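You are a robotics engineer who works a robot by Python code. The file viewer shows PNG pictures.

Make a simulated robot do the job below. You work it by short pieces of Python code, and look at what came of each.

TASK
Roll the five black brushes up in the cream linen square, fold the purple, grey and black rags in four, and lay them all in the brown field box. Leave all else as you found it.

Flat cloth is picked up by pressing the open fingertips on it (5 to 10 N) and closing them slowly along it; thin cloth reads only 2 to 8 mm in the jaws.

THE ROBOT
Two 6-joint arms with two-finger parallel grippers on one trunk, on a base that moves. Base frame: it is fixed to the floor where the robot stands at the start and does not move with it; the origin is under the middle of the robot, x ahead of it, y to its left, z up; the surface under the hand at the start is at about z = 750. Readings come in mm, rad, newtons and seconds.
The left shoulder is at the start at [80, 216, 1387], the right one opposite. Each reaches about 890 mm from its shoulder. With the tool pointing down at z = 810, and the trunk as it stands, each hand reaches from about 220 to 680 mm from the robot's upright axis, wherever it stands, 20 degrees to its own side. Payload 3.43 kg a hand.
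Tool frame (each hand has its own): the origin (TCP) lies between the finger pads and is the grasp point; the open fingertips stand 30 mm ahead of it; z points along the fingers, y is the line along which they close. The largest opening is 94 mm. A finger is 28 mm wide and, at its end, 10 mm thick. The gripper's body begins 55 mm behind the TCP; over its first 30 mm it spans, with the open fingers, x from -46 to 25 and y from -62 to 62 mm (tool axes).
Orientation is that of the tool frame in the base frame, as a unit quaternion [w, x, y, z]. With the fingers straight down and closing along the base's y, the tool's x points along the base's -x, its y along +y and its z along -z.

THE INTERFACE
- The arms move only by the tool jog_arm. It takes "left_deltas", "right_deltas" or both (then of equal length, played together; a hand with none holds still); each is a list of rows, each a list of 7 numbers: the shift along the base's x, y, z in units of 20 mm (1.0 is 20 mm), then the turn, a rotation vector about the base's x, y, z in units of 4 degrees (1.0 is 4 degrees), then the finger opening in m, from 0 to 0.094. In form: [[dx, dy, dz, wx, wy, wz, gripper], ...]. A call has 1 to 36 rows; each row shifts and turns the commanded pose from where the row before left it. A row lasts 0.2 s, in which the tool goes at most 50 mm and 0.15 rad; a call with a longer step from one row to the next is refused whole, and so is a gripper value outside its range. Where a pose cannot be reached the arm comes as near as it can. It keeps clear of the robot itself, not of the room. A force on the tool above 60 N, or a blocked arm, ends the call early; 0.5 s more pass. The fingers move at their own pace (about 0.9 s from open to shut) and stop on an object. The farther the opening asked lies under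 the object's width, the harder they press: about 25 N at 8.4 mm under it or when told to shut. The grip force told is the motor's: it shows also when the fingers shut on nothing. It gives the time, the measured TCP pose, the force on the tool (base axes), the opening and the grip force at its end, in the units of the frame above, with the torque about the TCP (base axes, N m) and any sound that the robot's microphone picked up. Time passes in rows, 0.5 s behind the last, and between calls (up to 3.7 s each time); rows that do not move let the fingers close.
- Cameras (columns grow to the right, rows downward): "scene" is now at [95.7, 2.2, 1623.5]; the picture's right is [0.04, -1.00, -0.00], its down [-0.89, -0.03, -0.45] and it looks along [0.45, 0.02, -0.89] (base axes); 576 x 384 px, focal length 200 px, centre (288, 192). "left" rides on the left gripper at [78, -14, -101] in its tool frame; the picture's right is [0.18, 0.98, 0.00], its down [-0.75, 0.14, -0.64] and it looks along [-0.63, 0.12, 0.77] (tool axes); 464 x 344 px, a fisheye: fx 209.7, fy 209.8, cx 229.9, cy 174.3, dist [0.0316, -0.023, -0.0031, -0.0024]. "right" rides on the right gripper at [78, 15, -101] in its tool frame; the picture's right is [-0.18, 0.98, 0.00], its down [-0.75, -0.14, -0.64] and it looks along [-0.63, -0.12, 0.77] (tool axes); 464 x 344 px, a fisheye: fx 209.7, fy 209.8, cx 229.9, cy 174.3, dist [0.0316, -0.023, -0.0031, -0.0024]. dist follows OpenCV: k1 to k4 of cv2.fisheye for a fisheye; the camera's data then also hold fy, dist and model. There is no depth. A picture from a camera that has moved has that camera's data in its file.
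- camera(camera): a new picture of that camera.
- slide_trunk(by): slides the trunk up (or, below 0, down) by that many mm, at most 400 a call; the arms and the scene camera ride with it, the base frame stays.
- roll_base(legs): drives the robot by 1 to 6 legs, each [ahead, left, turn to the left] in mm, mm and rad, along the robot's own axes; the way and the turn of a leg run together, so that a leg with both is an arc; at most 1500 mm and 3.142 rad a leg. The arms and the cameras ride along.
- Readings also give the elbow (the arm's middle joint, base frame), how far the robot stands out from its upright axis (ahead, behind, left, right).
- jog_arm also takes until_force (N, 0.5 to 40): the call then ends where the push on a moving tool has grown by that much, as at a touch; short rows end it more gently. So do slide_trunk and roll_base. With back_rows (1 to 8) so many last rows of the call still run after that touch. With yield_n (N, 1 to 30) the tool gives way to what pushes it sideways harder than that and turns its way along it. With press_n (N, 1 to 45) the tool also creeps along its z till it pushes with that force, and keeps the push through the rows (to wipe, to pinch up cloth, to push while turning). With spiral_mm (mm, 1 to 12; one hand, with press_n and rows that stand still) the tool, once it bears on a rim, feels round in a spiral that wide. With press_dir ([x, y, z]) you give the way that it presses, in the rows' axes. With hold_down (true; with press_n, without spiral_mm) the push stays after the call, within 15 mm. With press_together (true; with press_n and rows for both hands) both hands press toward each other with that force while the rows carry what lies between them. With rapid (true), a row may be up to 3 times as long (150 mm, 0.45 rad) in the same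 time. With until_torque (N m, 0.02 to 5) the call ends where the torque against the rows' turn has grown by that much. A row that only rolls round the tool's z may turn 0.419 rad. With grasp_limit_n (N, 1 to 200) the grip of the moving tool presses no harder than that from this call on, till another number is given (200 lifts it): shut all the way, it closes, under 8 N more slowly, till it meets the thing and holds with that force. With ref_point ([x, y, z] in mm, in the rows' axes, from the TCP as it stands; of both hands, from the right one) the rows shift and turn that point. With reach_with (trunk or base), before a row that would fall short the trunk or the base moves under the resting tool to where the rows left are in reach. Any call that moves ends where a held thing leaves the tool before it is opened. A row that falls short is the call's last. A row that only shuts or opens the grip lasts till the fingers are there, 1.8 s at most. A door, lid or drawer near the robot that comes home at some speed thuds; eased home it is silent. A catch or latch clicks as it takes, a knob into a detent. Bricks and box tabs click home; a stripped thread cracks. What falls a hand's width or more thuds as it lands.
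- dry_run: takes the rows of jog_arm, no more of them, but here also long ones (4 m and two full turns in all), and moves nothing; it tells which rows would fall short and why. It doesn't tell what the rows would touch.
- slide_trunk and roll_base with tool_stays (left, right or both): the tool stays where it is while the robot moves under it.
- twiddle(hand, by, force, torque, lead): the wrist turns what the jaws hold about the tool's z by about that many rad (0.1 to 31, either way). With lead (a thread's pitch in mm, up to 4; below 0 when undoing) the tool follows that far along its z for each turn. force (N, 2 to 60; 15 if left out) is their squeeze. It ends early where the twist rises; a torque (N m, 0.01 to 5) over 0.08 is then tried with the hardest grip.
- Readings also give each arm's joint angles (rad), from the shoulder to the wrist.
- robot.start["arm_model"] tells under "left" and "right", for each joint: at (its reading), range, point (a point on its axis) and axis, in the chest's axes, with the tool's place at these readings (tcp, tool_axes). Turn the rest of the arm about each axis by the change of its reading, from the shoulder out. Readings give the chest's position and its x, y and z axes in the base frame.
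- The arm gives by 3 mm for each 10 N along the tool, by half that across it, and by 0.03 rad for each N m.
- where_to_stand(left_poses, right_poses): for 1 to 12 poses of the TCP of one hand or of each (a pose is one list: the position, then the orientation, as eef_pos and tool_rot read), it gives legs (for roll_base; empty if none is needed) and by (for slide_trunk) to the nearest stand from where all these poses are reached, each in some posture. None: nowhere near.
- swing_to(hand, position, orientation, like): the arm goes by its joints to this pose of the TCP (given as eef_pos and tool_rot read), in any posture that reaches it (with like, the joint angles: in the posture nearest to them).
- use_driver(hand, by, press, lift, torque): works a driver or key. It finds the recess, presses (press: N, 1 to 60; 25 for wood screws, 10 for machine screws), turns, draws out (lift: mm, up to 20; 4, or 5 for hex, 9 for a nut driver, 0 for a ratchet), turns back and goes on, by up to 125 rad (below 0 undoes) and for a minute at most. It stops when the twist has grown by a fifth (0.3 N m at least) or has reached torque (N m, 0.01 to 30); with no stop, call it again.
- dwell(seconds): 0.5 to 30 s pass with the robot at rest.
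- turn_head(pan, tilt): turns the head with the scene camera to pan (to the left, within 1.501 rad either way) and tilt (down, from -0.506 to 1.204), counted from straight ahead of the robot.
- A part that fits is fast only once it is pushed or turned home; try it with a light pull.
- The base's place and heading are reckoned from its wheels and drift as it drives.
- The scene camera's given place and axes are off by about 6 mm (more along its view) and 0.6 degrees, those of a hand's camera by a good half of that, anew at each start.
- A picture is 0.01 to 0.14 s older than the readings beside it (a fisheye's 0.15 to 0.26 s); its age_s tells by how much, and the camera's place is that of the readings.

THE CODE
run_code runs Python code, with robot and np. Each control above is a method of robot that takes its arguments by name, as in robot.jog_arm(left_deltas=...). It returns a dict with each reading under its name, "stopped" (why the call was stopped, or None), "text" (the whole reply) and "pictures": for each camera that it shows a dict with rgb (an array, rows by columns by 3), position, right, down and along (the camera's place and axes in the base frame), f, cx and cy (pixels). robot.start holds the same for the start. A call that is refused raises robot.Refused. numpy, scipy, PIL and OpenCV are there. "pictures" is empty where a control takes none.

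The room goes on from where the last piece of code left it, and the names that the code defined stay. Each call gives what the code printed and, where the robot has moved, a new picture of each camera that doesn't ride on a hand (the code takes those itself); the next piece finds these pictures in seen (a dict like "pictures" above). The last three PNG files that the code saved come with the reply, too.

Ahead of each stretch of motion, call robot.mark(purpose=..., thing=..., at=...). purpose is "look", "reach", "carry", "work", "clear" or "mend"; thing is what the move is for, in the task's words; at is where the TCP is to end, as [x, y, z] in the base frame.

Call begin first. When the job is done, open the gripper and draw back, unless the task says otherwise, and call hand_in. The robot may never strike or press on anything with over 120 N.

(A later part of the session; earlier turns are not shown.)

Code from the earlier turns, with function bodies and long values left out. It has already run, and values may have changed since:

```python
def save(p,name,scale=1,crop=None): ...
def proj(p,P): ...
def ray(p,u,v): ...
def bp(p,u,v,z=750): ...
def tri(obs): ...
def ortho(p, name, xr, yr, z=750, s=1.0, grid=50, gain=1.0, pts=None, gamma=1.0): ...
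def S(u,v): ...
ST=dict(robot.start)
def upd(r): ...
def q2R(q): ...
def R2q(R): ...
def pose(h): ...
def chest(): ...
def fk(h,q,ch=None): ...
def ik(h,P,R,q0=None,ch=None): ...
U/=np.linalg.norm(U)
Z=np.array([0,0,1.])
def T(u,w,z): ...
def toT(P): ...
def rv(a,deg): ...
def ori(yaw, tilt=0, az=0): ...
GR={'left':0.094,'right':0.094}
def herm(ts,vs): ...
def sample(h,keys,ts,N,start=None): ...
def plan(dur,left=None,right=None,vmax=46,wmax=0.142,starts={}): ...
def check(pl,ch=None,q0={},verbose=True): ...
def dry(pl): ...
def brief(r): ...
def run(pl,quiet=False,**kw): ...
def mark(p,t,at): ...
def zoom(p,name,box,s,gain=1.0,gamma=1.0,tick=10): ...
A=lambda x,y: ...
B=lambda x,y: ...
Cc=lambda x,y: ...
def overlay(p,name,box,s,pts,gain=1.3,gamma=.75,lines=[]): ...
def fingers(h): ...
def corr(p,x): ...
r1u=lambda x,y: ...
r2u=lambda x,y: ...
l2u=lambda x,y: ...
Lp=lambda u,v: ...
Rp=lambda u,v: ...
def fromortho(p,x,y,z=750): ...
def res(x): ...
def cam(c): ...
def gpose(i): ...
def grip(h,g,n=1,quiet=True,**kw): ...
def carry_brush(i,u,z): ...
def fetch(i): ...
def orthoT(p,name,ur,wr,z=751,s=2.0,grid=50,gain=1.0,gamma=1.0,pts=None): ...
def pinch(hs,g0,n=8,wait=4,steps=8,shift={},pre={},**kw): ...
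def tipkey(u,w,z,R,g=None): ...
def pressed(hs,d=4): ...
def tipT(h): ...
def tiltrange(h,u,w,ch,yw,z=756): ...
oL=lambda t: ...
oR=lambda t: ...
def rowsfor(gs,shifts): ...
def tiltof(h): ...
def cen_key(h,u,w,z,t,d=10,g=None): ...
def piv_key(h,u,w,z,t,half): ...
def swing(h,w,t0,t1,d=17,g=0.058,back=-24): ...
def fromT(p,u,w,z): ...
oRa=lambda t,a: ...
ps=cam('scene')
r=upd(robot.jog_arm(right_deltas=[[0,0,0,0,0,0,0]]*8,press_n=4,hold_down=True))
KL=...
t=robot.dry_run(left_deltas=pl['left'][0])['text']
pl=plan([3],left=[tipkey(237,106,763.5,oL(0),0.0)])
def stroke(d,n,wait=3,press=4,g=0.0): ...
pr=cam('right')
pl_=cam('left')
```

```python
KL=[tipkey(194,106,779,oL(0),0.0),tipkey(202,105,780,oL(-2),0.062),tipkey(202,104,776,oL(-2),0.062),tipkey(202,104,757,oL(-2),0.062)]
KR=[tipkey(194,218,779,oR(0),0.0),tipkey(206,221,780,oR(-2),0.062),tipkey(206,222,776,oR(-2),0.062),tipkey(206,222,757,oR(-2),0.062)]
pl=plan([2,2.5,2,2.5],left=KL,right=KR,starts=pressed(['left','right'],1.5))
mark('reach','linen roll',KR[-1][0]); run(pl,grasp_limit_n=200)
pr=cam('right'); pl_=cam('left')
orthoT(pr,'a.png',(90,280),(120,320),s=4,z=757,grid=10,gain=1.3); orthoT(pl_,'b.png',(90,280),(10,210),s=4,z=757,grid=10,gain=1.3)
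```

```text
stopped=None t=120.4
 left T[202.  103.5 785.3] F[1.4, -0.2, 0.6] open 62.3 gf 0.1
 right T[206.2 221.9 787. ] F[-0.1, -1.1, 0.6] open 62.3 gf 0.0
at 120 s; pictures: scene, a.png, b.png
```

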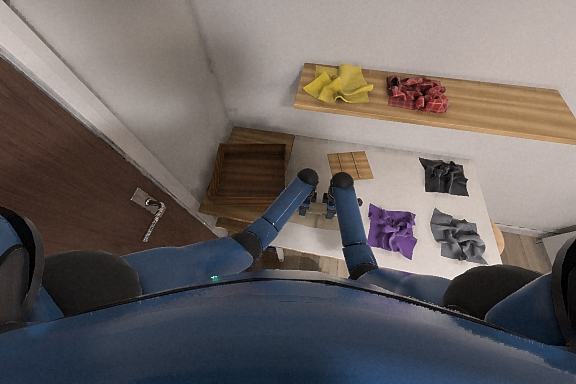

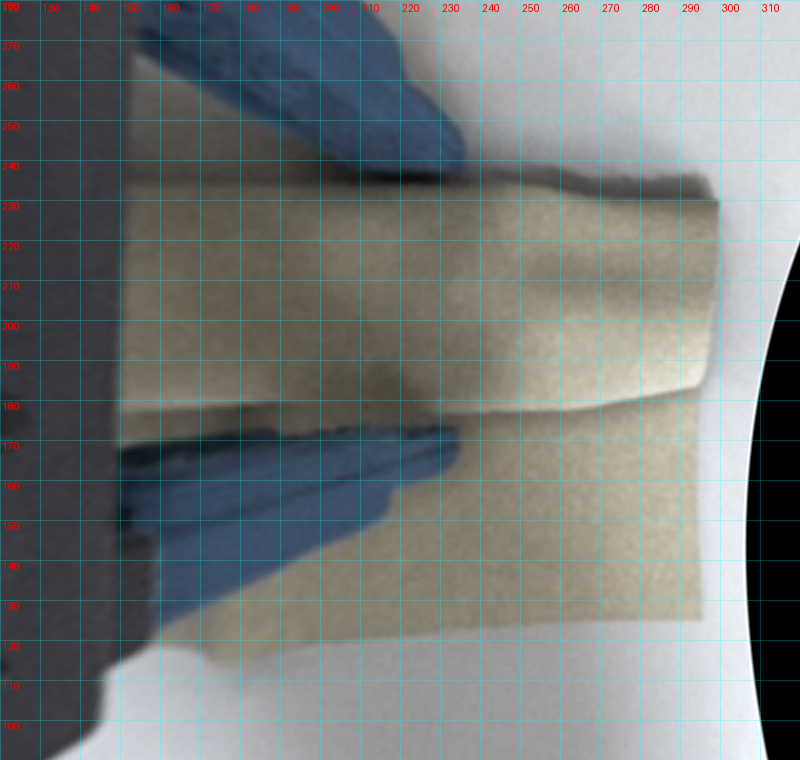

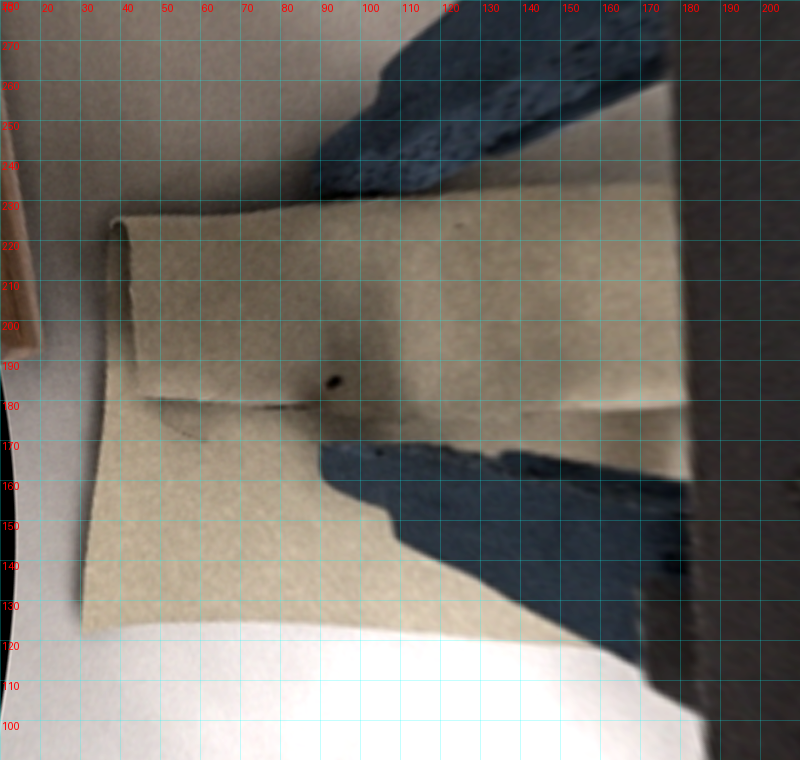

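```python
gs=[.062]*3+list(np.linspace(.062,.020,9)[1:])+[0,0]
mark('work','linen roll',T(189,222,782))
shL=[-2*Z+2*U]+[0*Z]*3+[-2.3*U]*9; shR=[-3.5*Z+1*U]+[0*Z]*3+[-2.3*U]*9
r=upd(robot.jog_arm(left_deltas=rowsfor(gs,shL),right_deltas=rowsfor(gs,shR),press_n=3,grasp_limit_n=5)); brief(r); GR.update(left=0.,right=0.)
pr=cam('right'); pl_=cam('left')
zoom(pr,'a.png',(100,0,360,220),4,1.3,.8,50); zoom(pl_,'b.png',(100,0,360,220),4,1.2,.9,50); orthoT(cam('scene'),'c.png',(60,290),(0,340),s=3,z=762,grid=20,gain=1.2)
```

```text
stopped=None t=123.8
 left T[184.  104.1 780.7] F[4.3, 0.6, 2.9] open 32.4 gf 3.4
 right T[186.5 222.1 780.9] F[1.9, -2.1, 2.5] open 30.8 gf 2.7
at 124 s; pictures: scene, a.png, b.png, c.png
```

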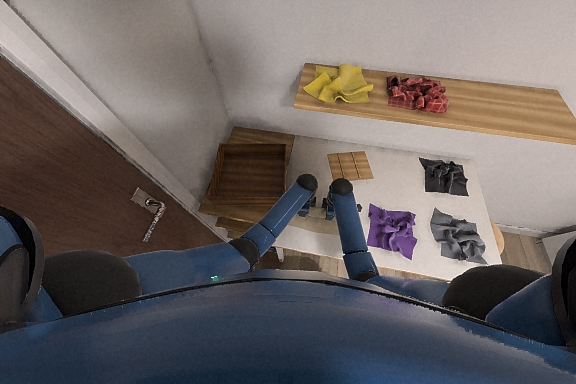

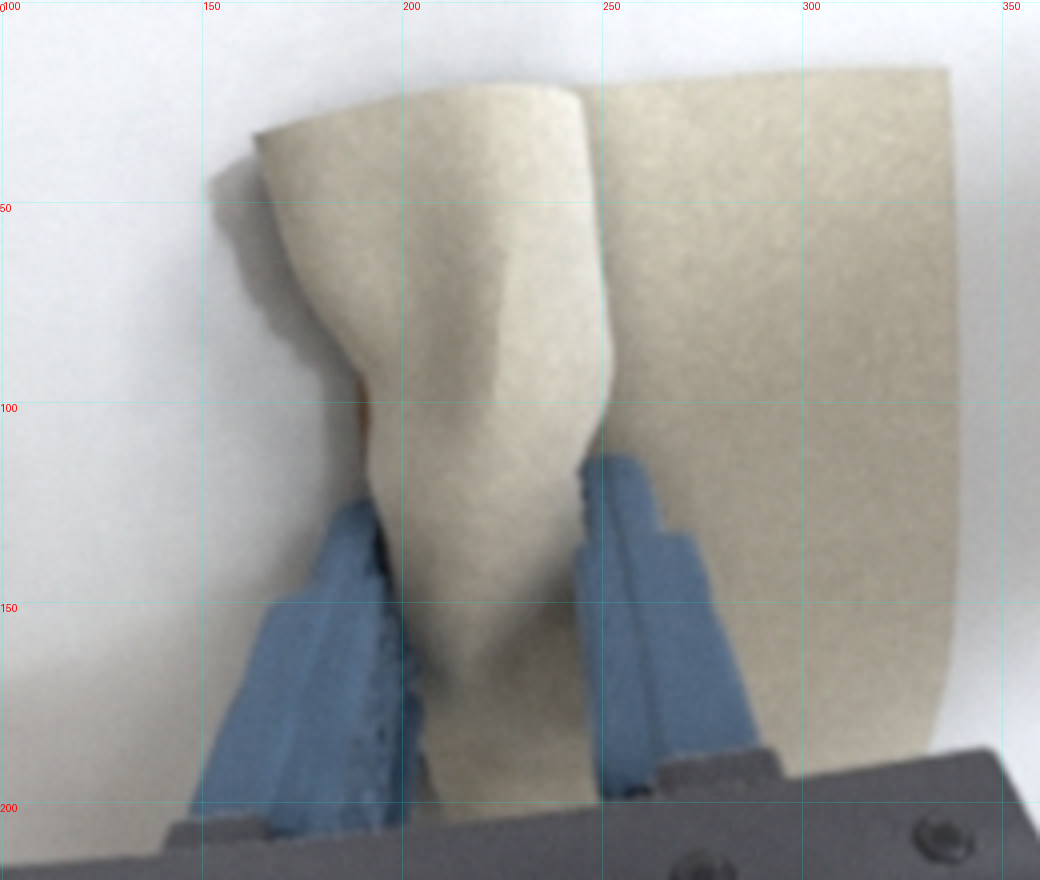

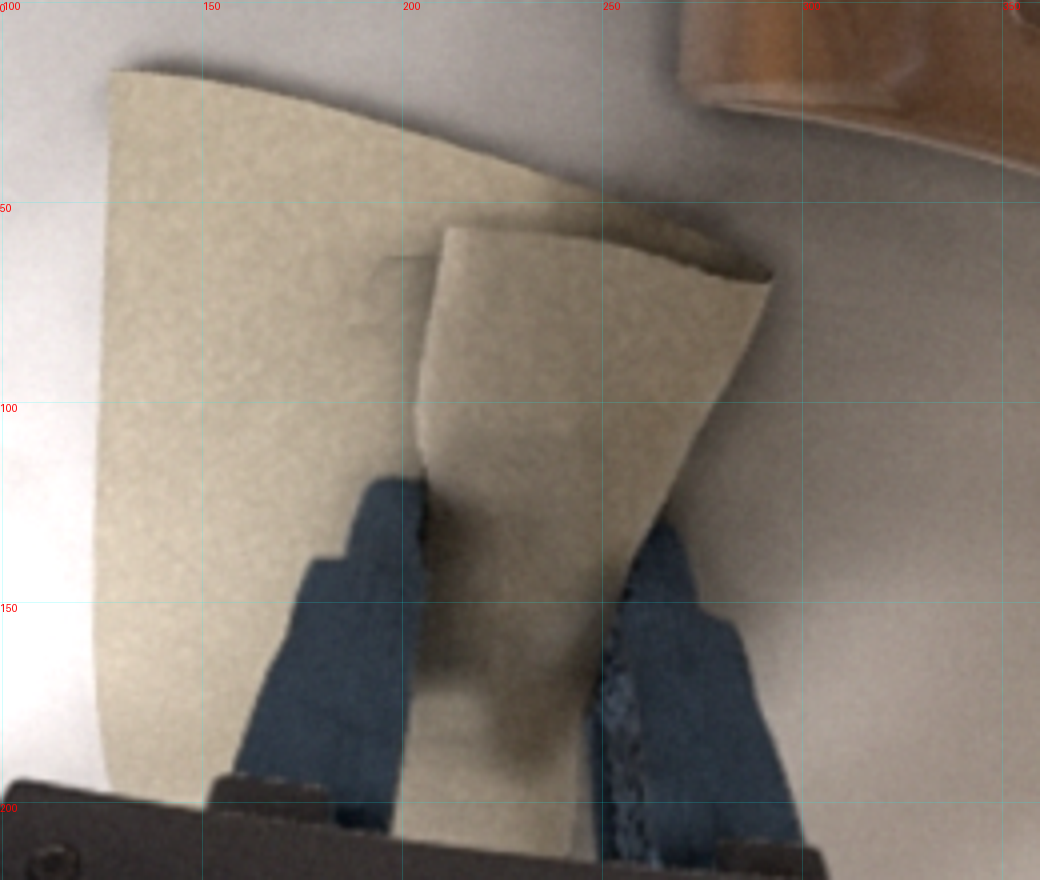

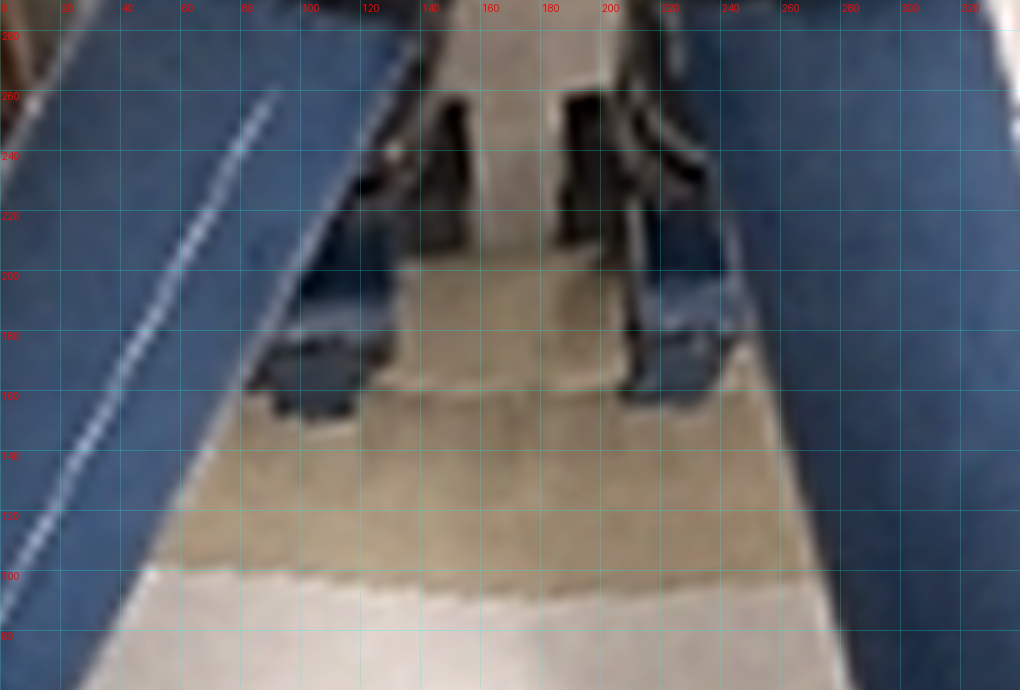

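```python
mark('work','linen roll',T(185,222,790))
grip(['left','right'],0,n=2,quiet=False,grasp_limit_n=8)
K={}
for h,w in(('left',104),('right',222)):
    half=ST[h+'_opening']/2+10; u0=tipT(h)[0]-half
    K[h]=[piv_key(h,u0+(205-u0)*f,w,753.5+2*f,-2+70*f,half) for f in(.25,.5,.75,1)]
pl=plan([3.5,2.5,2.5,3.5],starts=pressed(['left','right'],1.5),**K)
check(pl); t=robot.dry_run(left_deltas=pl['left'][0],right_deltas=pl['right'][0])['text']; print(t); assert 'every row' in t
run(pl); print(tipT('left'),tipT('right'))
pr=cam('right'); pl_=cam('left')
zoom(pr,'a.png',(80,0,380,220),3.5,1.3,.8,50); zoom(pl_,'b.png',(80,0,380,220),3.5,1.5,.9,50); orthoT(cam('scene'),'c.png',(60,290),(0,340),s=4,z=770,grid=20,gain=1.2)
```

```text
stopped=None t=125.2
 left T[183.2 104.2 780.7] F[0.1, 1.2, 4.4] open 23.7 gf 7.2
 right T[185.3 221.7 780.9] F[0.1, -2.4, 1.8] open 23.0 gf 6.6
left rows 12 ikerr 0.0 shelf 179 elbow z 1003 maxdq 0.22 q5min 0.74 qend [-0.94 -0.08  0.    1.32 -1.36 -0.74  0.08]
right rows 12 ikerr 0.0 shelf 177 elbow z 1003 maxdq 0.3 q5min 0.54 qend [-0.45 -0.39  0.    1.57 -1.47 -0.55  0.12]
every row is in reach
stopped=None t=128.5
 left T[185.5 103.5 786.7] F[0.8, 0.1, 3.8] open 15.4 gf 7.4
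 right T[186.  222.8 786.7] F[-0.8, -0.2, 1.3] open 14.3 gf 6.8
[213.35946589 103.35116535 775.46390509] [213.74741264 222.58959326 775.36122738]
at 129 s; pictures: scene, a.png, b.png, c.png
```

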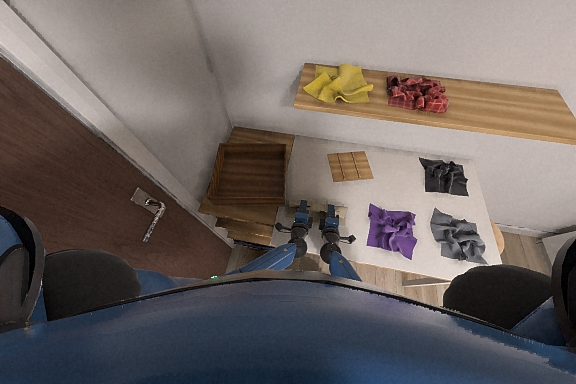

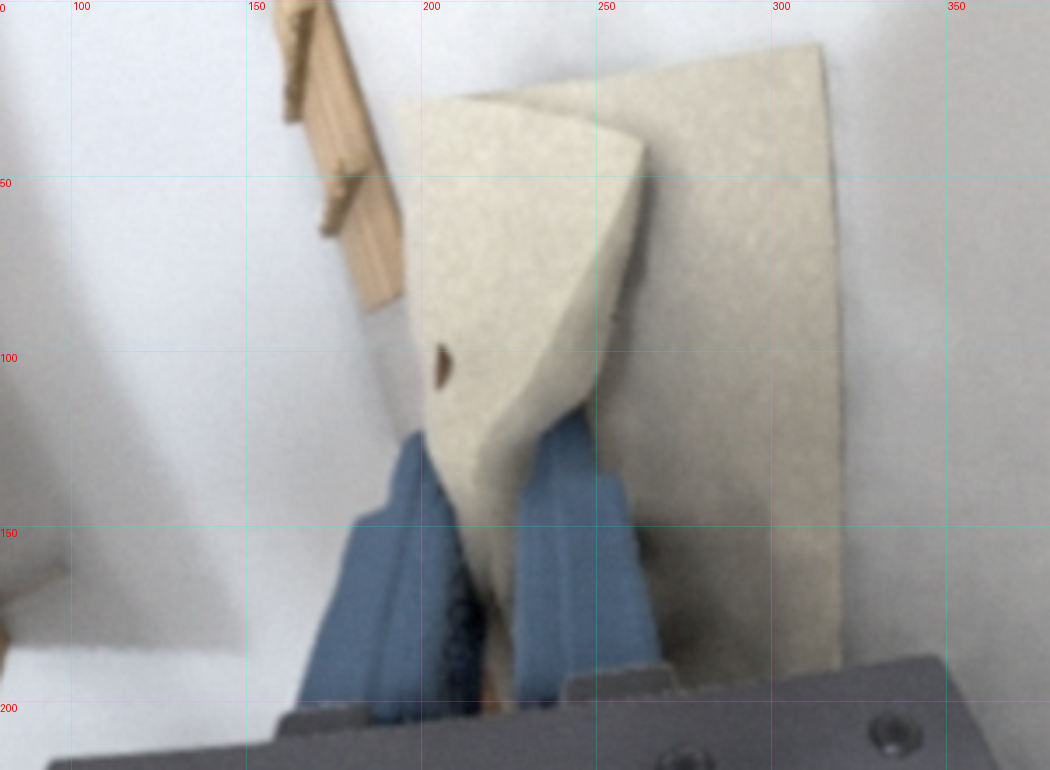

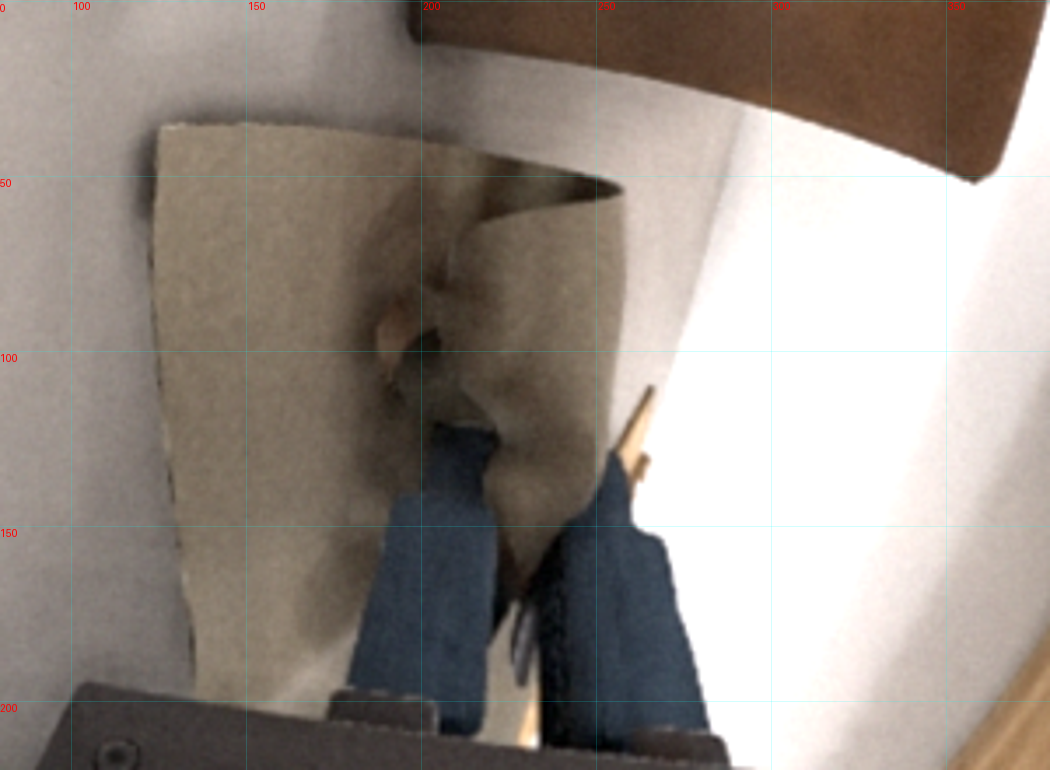

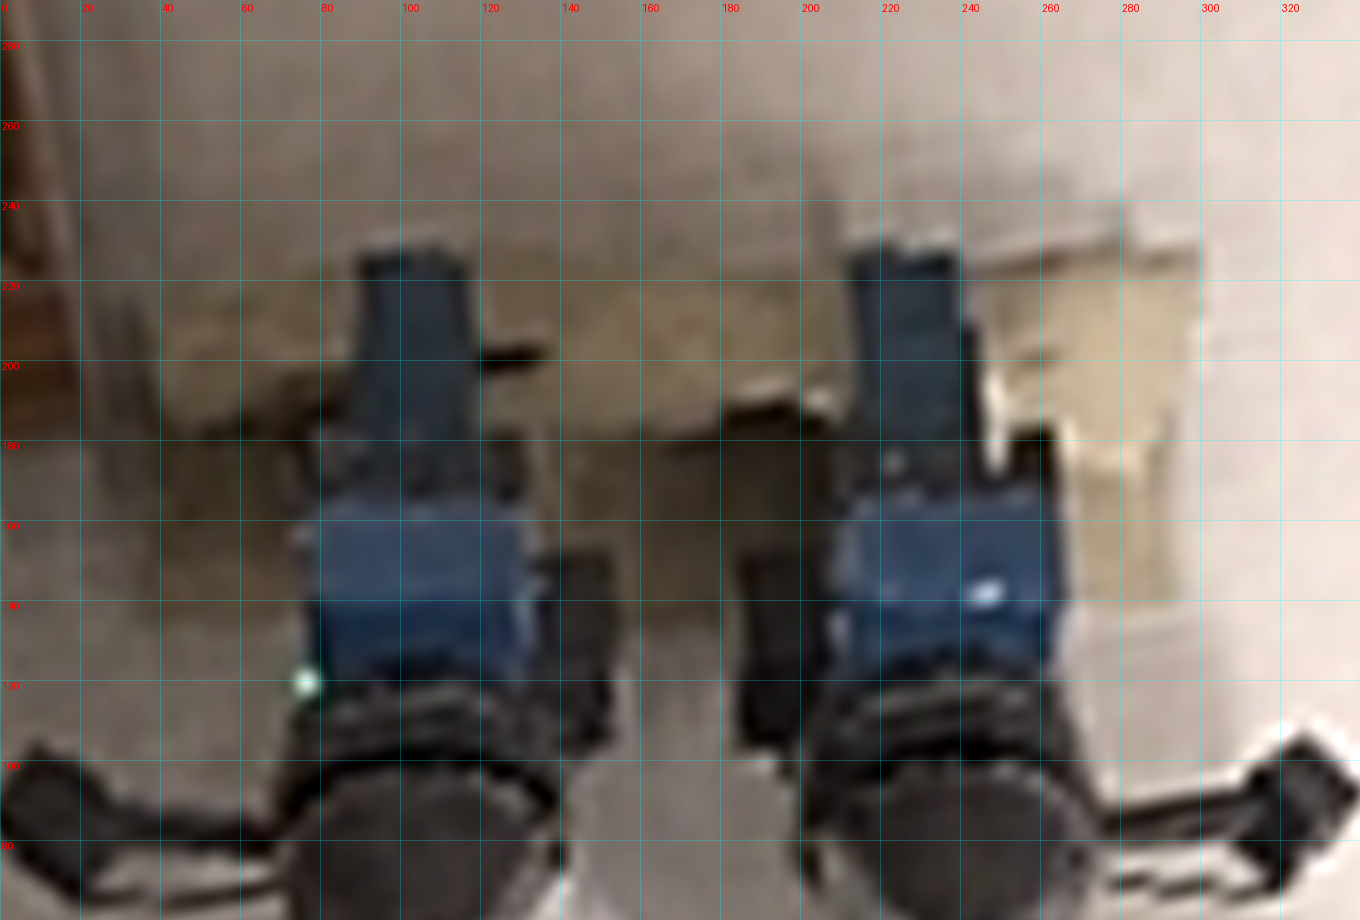

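```python
sh=32*U+3*Z
tR=tipT('right')
PLc,RLc=pose('left')
KR=[(pose('right')[0]+sh,None,0.0),(pose('right')[0]+sh,None,0.027),tipkey(246,270,779,oR(68),0.027),tipkey(245,320,780,oR(66),0.027),tipkey(243,318,812,oR(45),0.03),tipkey(246,284,815,oR(0),0.034)]
KL=[(PLc+sh,None)]*6
pl=plan([3,3,4,3.5,3,6],left=KL,right=KR); check(pl)
t=robot.dry_run(left_deltas=pl['left'][0],right_deltas=pl['right'][0])['text']; print(t); assert 'every row' in t
mark('reach','linen roll',KR[-1][0]); run(pl); print(tipT('left'),tipT('right'))
pr=cam('right'); pl_=cam('left'); ps=cam('scene')
zoom(pr,'a.png',(110,0,350,220),4.5,1.3,.8,50); zoom(pl_,'b.png',(100,20,310,220),5,1.6,.8,50); orthoT(ps,'c.png',(60,290),(0,340),s=4,z=775,grid=20,gain=1.2)
```

```text
left rows 28 ikerr 0.0 shelf 380 elbow z 1003 maxdq 0.03 q5min 0.68 qend [-0.87 -0.02  0.    1.26 -1.36 -0.68  0.05]
right rows 28 ikerr 0.0 shelf 96 elbow z 1003 maxdq 0.84 q5min 0.05 qend [ 0.05  0.12  0.    1.68  0.   -1.81 -1.48]
right hand would fall short: row 16 (row 16: the arm can't take that pose from this posture; short by 6.0 mm and 0.0 rad; another posture of the arm reaches the last pose; with reach_with the robot looks for a place from which the rows are in reach)
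Traceback (most recent call last):
  File "code45", line 7, in <module>
    t=robot.dry_run(left_deltas=pl['left'][0],right_deltas=pl['right'][0])['text']; print(t); assert 'every row' in t
                                                                                                     ^^^^^^^^^^^^^^^^
AssertionError
at 129 s; pictures: scene
```

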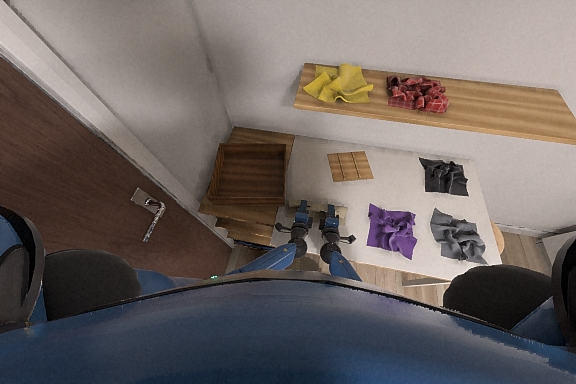

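```python
KR=[(pose('right')[0]+sh,None,0.0),(pose('right')[0]+sh,None,0.027),tipkey(246,270,779,oRa(66,-4),0.027),tipkey(245,320,780,oRa(61,-9),0.027),tipkey(243,318,812,oRa(42,-6),0.03),tipkey(246,284,815,oR(0),0.034)]
pl=plan([3,3,4,3.5,3,6],left=KL,right=KR); check(pl)
t=robot.dry_run(left_deltas=pl['left'][0],right_deltas=pl['right'][0])['text']; print(t); assert 'every row' in t
mark('reach','linen roll',KR[-1][0]); run(pl); print(tipT('left'),tipT('right'))
pr=cam('right'); pl_=cam('left'); ps=cam('scene')
zoom(pr,'a.png',(110,0,350,220),4.5,1.3,.8,50); zoom(pl_,'b.png',(100,20,310,220),5,1.6,.8,50); orthoT(ps,'c.png',(60,290),(0,340),s=4,z=775,grid=20,gain=1.2)
```

```text
left rows 26 ikerr 0.0 shelf 380 elbow z 1003 maxdq 0.03 q5min 0.68 qend [-0.87 -0.02  0.    1.26 -1.36 -0.68  0.05]
right rows 26 ikerr 0.0 shelf 96 elbow z 1003 maxdq 0.31 q5min 0.32 qend [ 0.05  0.12  0.    1.68  0.   -1.81 -1.48]
every row is in reach
stopped=None t=134.1
 left T[217.2 104.  789.3] F[-0.7, -1.4, 1.8] open 14.7 gf 7.3
 right T[246.2 283.9 846. ] F[-0.5, -1.7, 0.1] open 34.3 gf 0.1
[245.03011147 103.94726915 778.00996388] [246.33550347 284.12528455 816.00101981]
at 134 s; pictures: scene, a.png, b.png, c.png
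```

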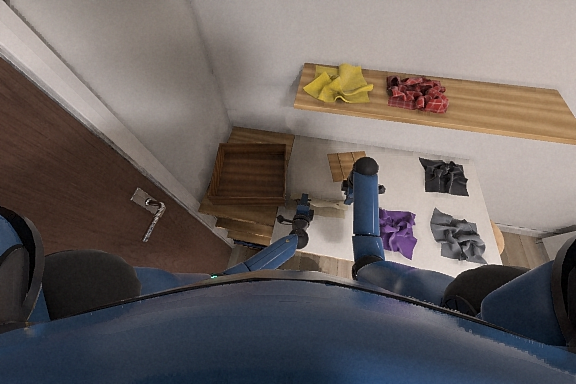

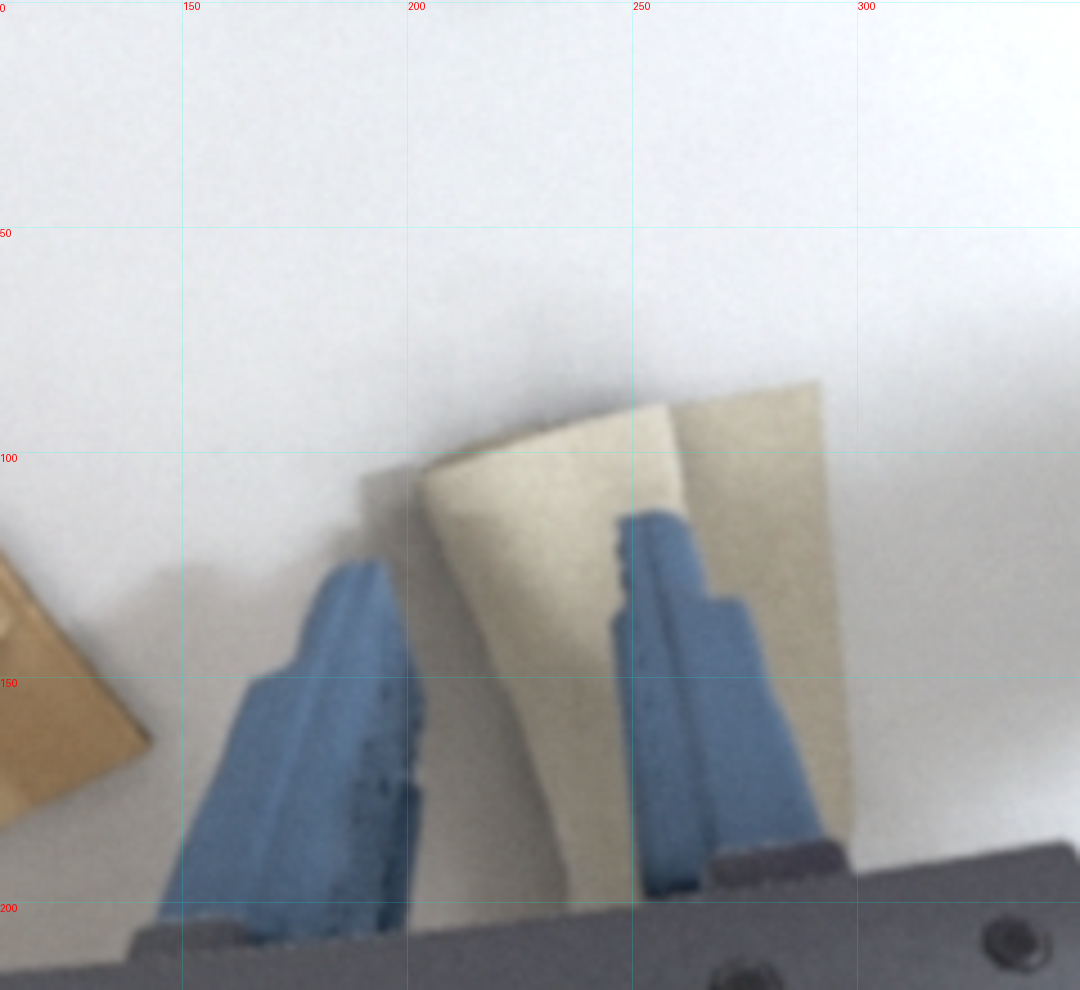

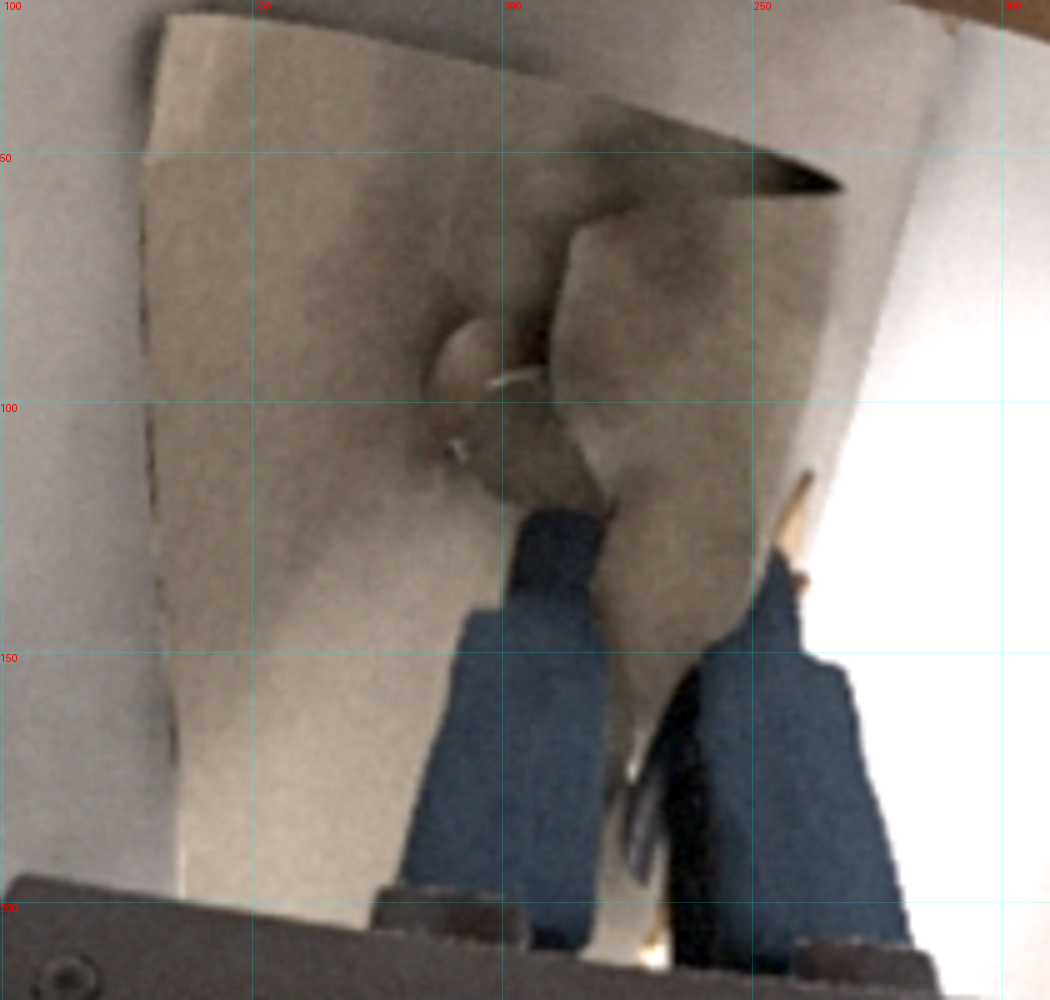

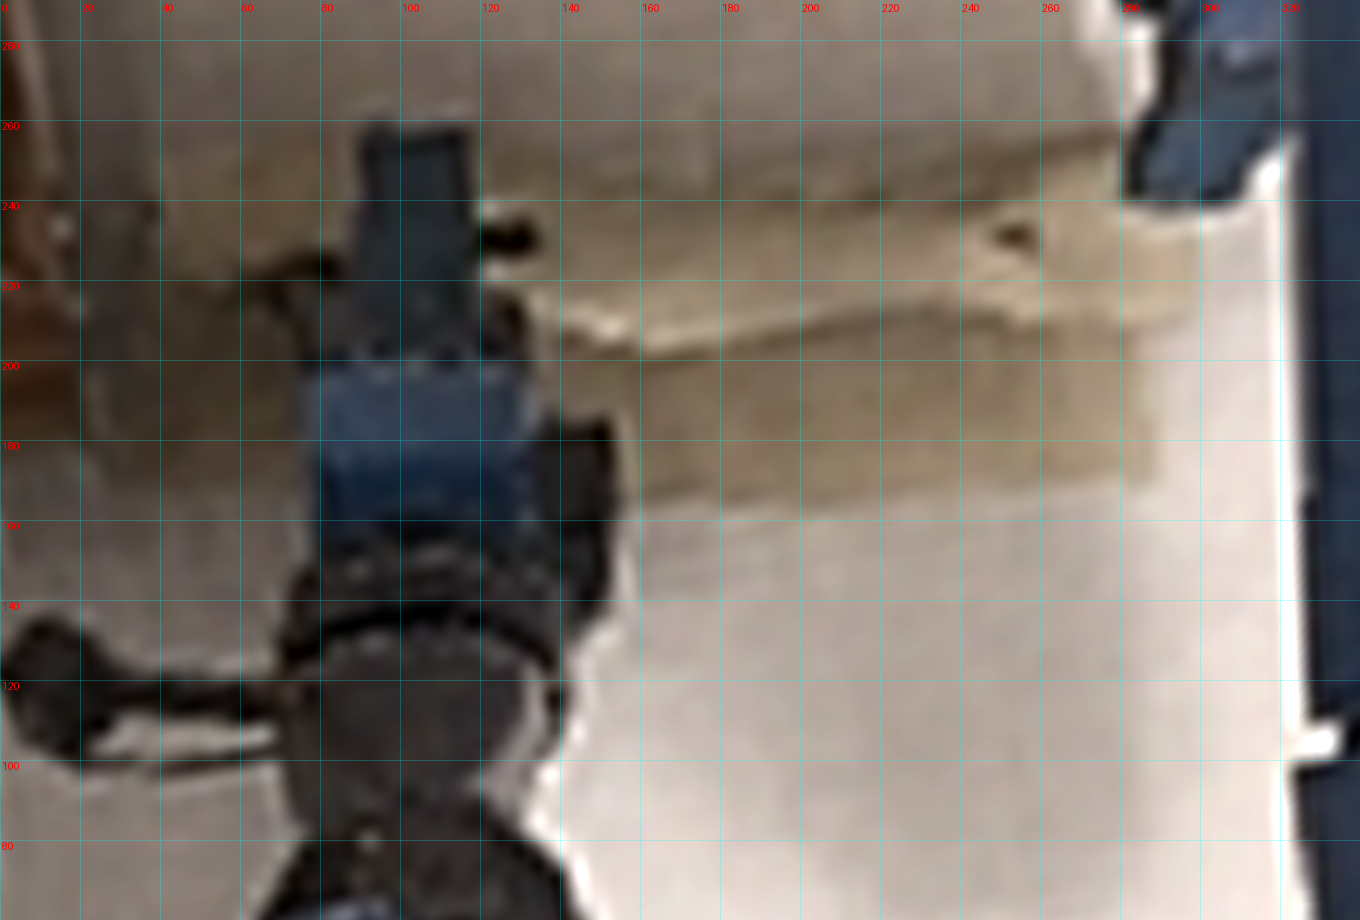

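```python
for z in(770,780,790): print(z,[toT(bp(pr,u,v,z)).round() for u,v in[(203.5,104.5),(212,130),(222,155),(257.5,90)]])
print('tail',toT(bp(pr,291.5,85,751)).round())
print('N',toT(tri([(pr,257.5,90),fromT(ps,211,297,775)])[0]).round())
for z in(780,790,800): print('left F',z,toT(bp(pl_,267.5,57,z)).round())
print('left F',tri([(pl_,267.5,57),fromT(ps,255,40,775)])); print(toT(tri([(pl_,267.5,57),fromT(ps,255,40,775)])[0]))
print('left tail',toT(bp(pl_,133,23,751)).round())
```

```text
770 [array([265., 294., 770.]), array([263., 267., 770.]), array([260., 237., 770.]), array([216., 299., 770.])]
780 [array([263., 297., 780.]), array([261., 272., 780.]), array([258., 244., 780.]), array([217., 302., 780.])]
790 [array([261., 301., 790.]), array([259., 277., 790.]), array([256., 250., 790.]), array([217., 305., 790.])]
tail [181. 294. 751.]
N [215. 298. 767.]
left F 780 [301.  47. 780.]
left F 790 [251.  41. 790.]
left F 800 [200.  36. 800.]
left F (array([512.83589283,   4.53453403, 790.72134881]), [0.2, 0.2])
[247.09051197  41.03534026 790.72134881]
left tail [181.  28. 751.]
at 134 s; pictures: none, as the robot has not moved
```

```python
pl=plan([2,3],right=[tipkey(258,283,798,oR(0),0.03),tipkey(258,283,771,oR(0),0.03)])
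mark('reach','linen roll',T(258,283,801)); run(pl,quiet=True)
grip('right',0,n=2,grasp_limit_n=200,quiet=False)
assert ST['right_opening']>1
KL=[(pose('left')[0],None,0.027),tipkey(244,76,778.5,oL(67),0.027),tipkey(238,47,778.5,oL(66),0.027),tipkey(205,50,795,oL(58),0.027),tipkey(228,57,818,oL(25),0.03),tipkey(250,57,808,oL(0),0.03)]
pl=plan([2.5,3.5,3,3.5,4.5,4],left=KL); check(pl)
t=robot.dry_run(left_deltas=pl['left'][0])['text']; print(t); assert 'every row' in t
mark('reach','linen roll',KL[-1][0]); run(pl,grasp_limit_n=200); print(tipT('left'),tipT('right'))
pr=cam('right'); pl_=cam('left'); ps=cam('scene')
zoom(pr,'a.png',(110,0,350,220),4,1.3,.8,50); zoom(pl_,'b.png',(100,40,340,220),5,1.4,.8,50); orthoT(ps,'c.png',(100,330),(0,340),s=4,z=770,grid=20,gain=1.2)
```

```text
stopped=None t=136.7
 left T[217.3 104.  789.2] F[-0.4, -1.5, 1.8] open 14.7 gf 6.9
 right T[258.4 283.2 800.3] F[0.2, -1.8, 0.2] open 1.8 gf 24.9
left rows 22 ikerr 0.0 shelf 96 elbow z 1003 maxdq 0.2 q5min 0.56 qend [-0.48  0.38  0.    1.3   0.   -1.68 -1.23]
every row is in reach
stopped=None t=142.0
 left T[250.2  57.  838.3] F[-0.7, 1.2, -3.6] open 29.9 gf 0.0
 right T[258.4 283.2 800.1] F[0.3, -1.6, 0.2] open 1.8 gf 25.4
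[250.35922035  56.93487009 808.30030016] [258.32763391 283.19872472 770.10011993]
at 142 s; pictures: scene, a.png, b.png, c.png
```

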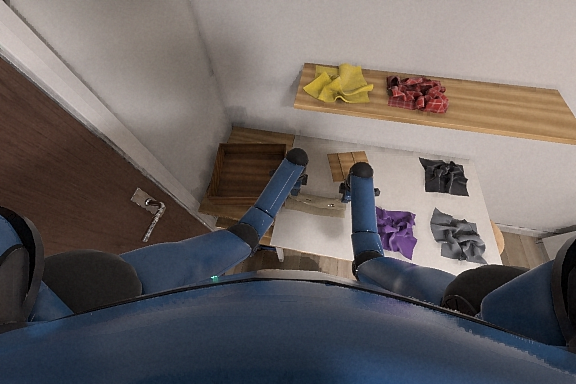

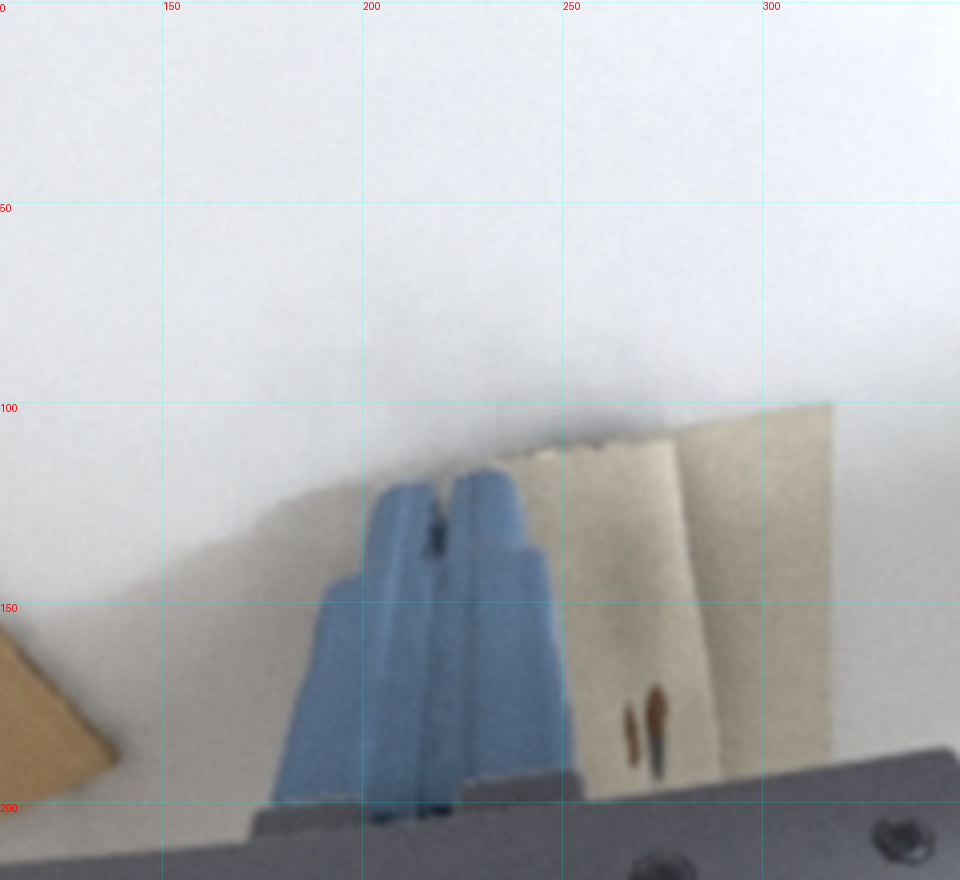

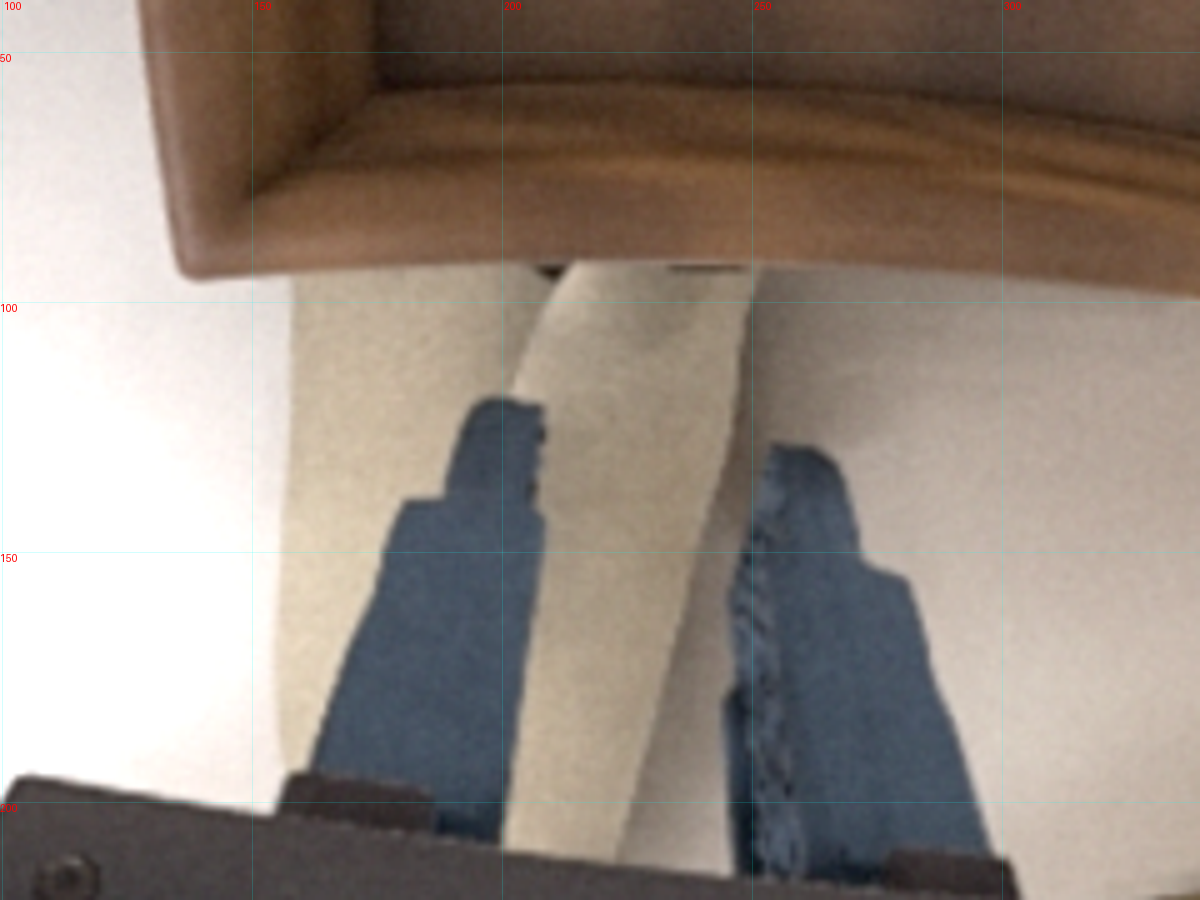

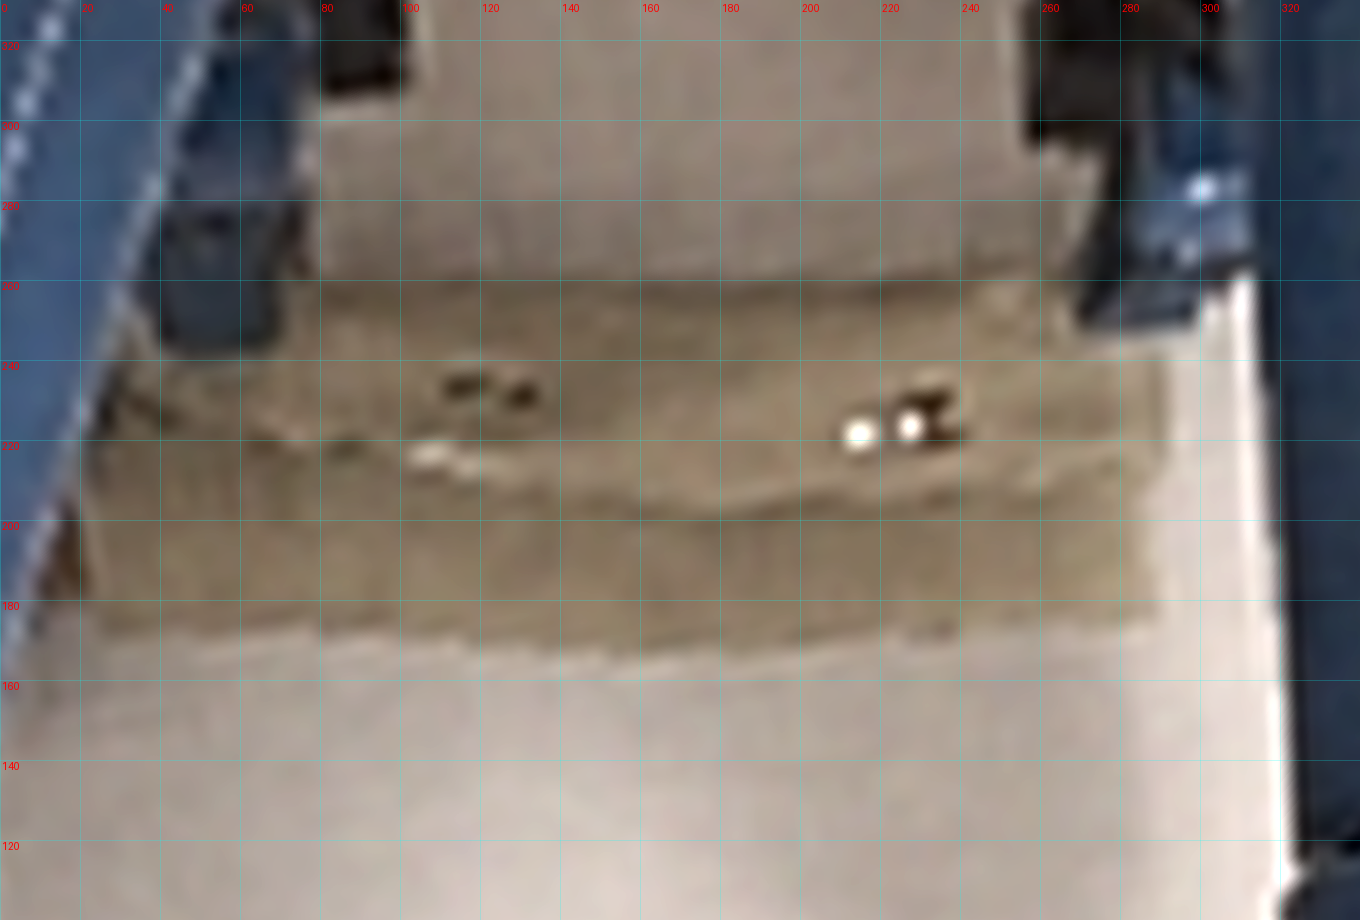

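```python
for z in(760,770,780,790): print(z,[toT(bp(pl_,u,v,z)).round() for u,v in[(252,93),(247,115),(243,140),(236,170),(223,210),(203,117),(214,93)]])
print(toT(pl_['position']))
orthoT(pl_,'a.png',(150,300),(10,210),s=5,z=772,grid=10,gain=1.4)
```

```text
760 [array([267.,  33., 760.]), array([268.,  55., 760.]), array([270.,  82., 760.]), array([270., 120., 760.]), array([267., 189., 760.]), array([228.,  64., 760.]), array([235.,  39., 760.])]
770 [array([266.,  30., 770.]), array([266.,  51., 770.]), array([268.,  76., 770.]), array([269., 112., 770.]), array([265., 177., 770.]), array([229.,  59., 770.]), array([235.,  36., 770.])]
780 [array([264.,  27., 780.]), array([264.,  46., 780.]), array([266.,  70., 780.]), array([267., 105., 780.]), array([264., 166., 780.]), array([229.,  54., 780.]), array([235.,  32., 780.])]
790 [array([262.,  24., 790.]), array([263.,  42., 790.]), array([264.,  65., 790.]), array([265.,  97., 790.]), array([262., 154., 790.]), array([230.,  50., 790.]), array([235.,  29., 790.])]
[238.05662869 -20.02303273 938.86440506]
at 142 s; pictures: a.png
```

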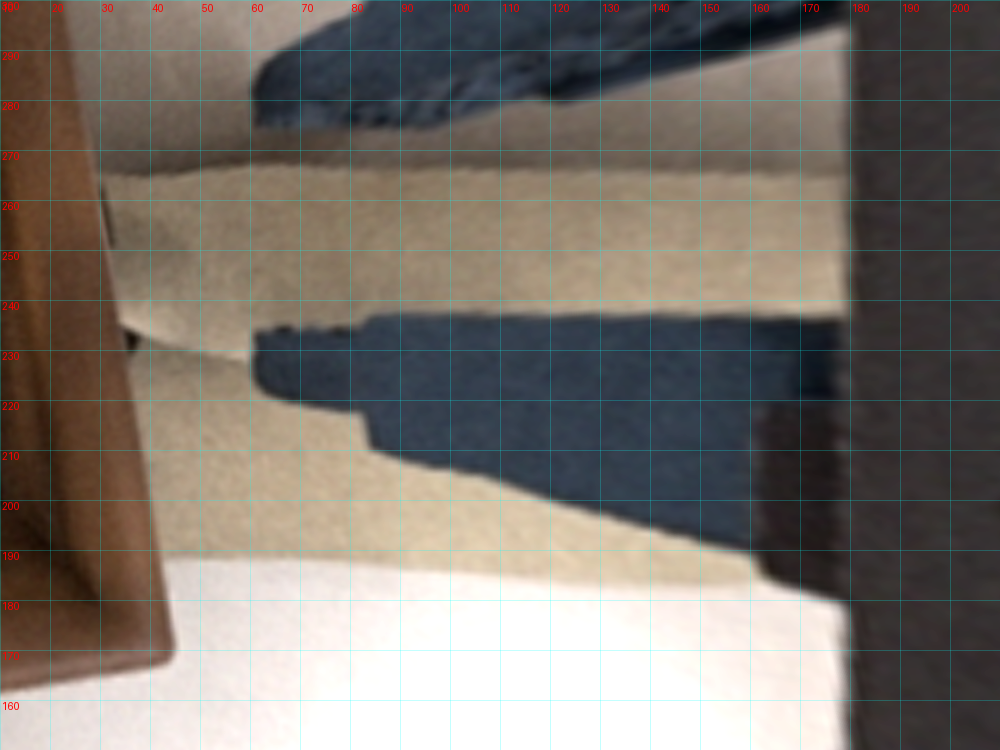

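```python
pl=plan([3,2.5],left=[tipkey(261,48,785,oL(-2),0.028),tipkey(261,48,756,oL(-3),0.028)])
mark('reach','linen roll',T(261,48,786)); run(pl,quiet=True)
mark('work','linen roll',T(254,48,783))
pinch(['left'],0.028,n=4,wait=3,steps=4,shift={'left':-7*U},pre={'left':-1.5*Z},grasp_limit_n=200)
pl_=cam('left'); ps=cam('scene')
zoom(pl_,'b.png',(100,40,340,220),5,1.4,.8,50); orthoT(ps,'c.png',(100,330),(0,340),s=4,z=765,grid=20,gain=1.2)
```

```text
stopped=None t=150.3
 left T[256.7  48.2 786.1] F[0.9, 1.2, 5.1] open 6.2 gf 20.6
 right T[257.7 283.  800.7] F[1.0, -1.3, 0.1] open 1.8 gf 25.1
at 151 s; pictures: scene, b.png, c.png
```

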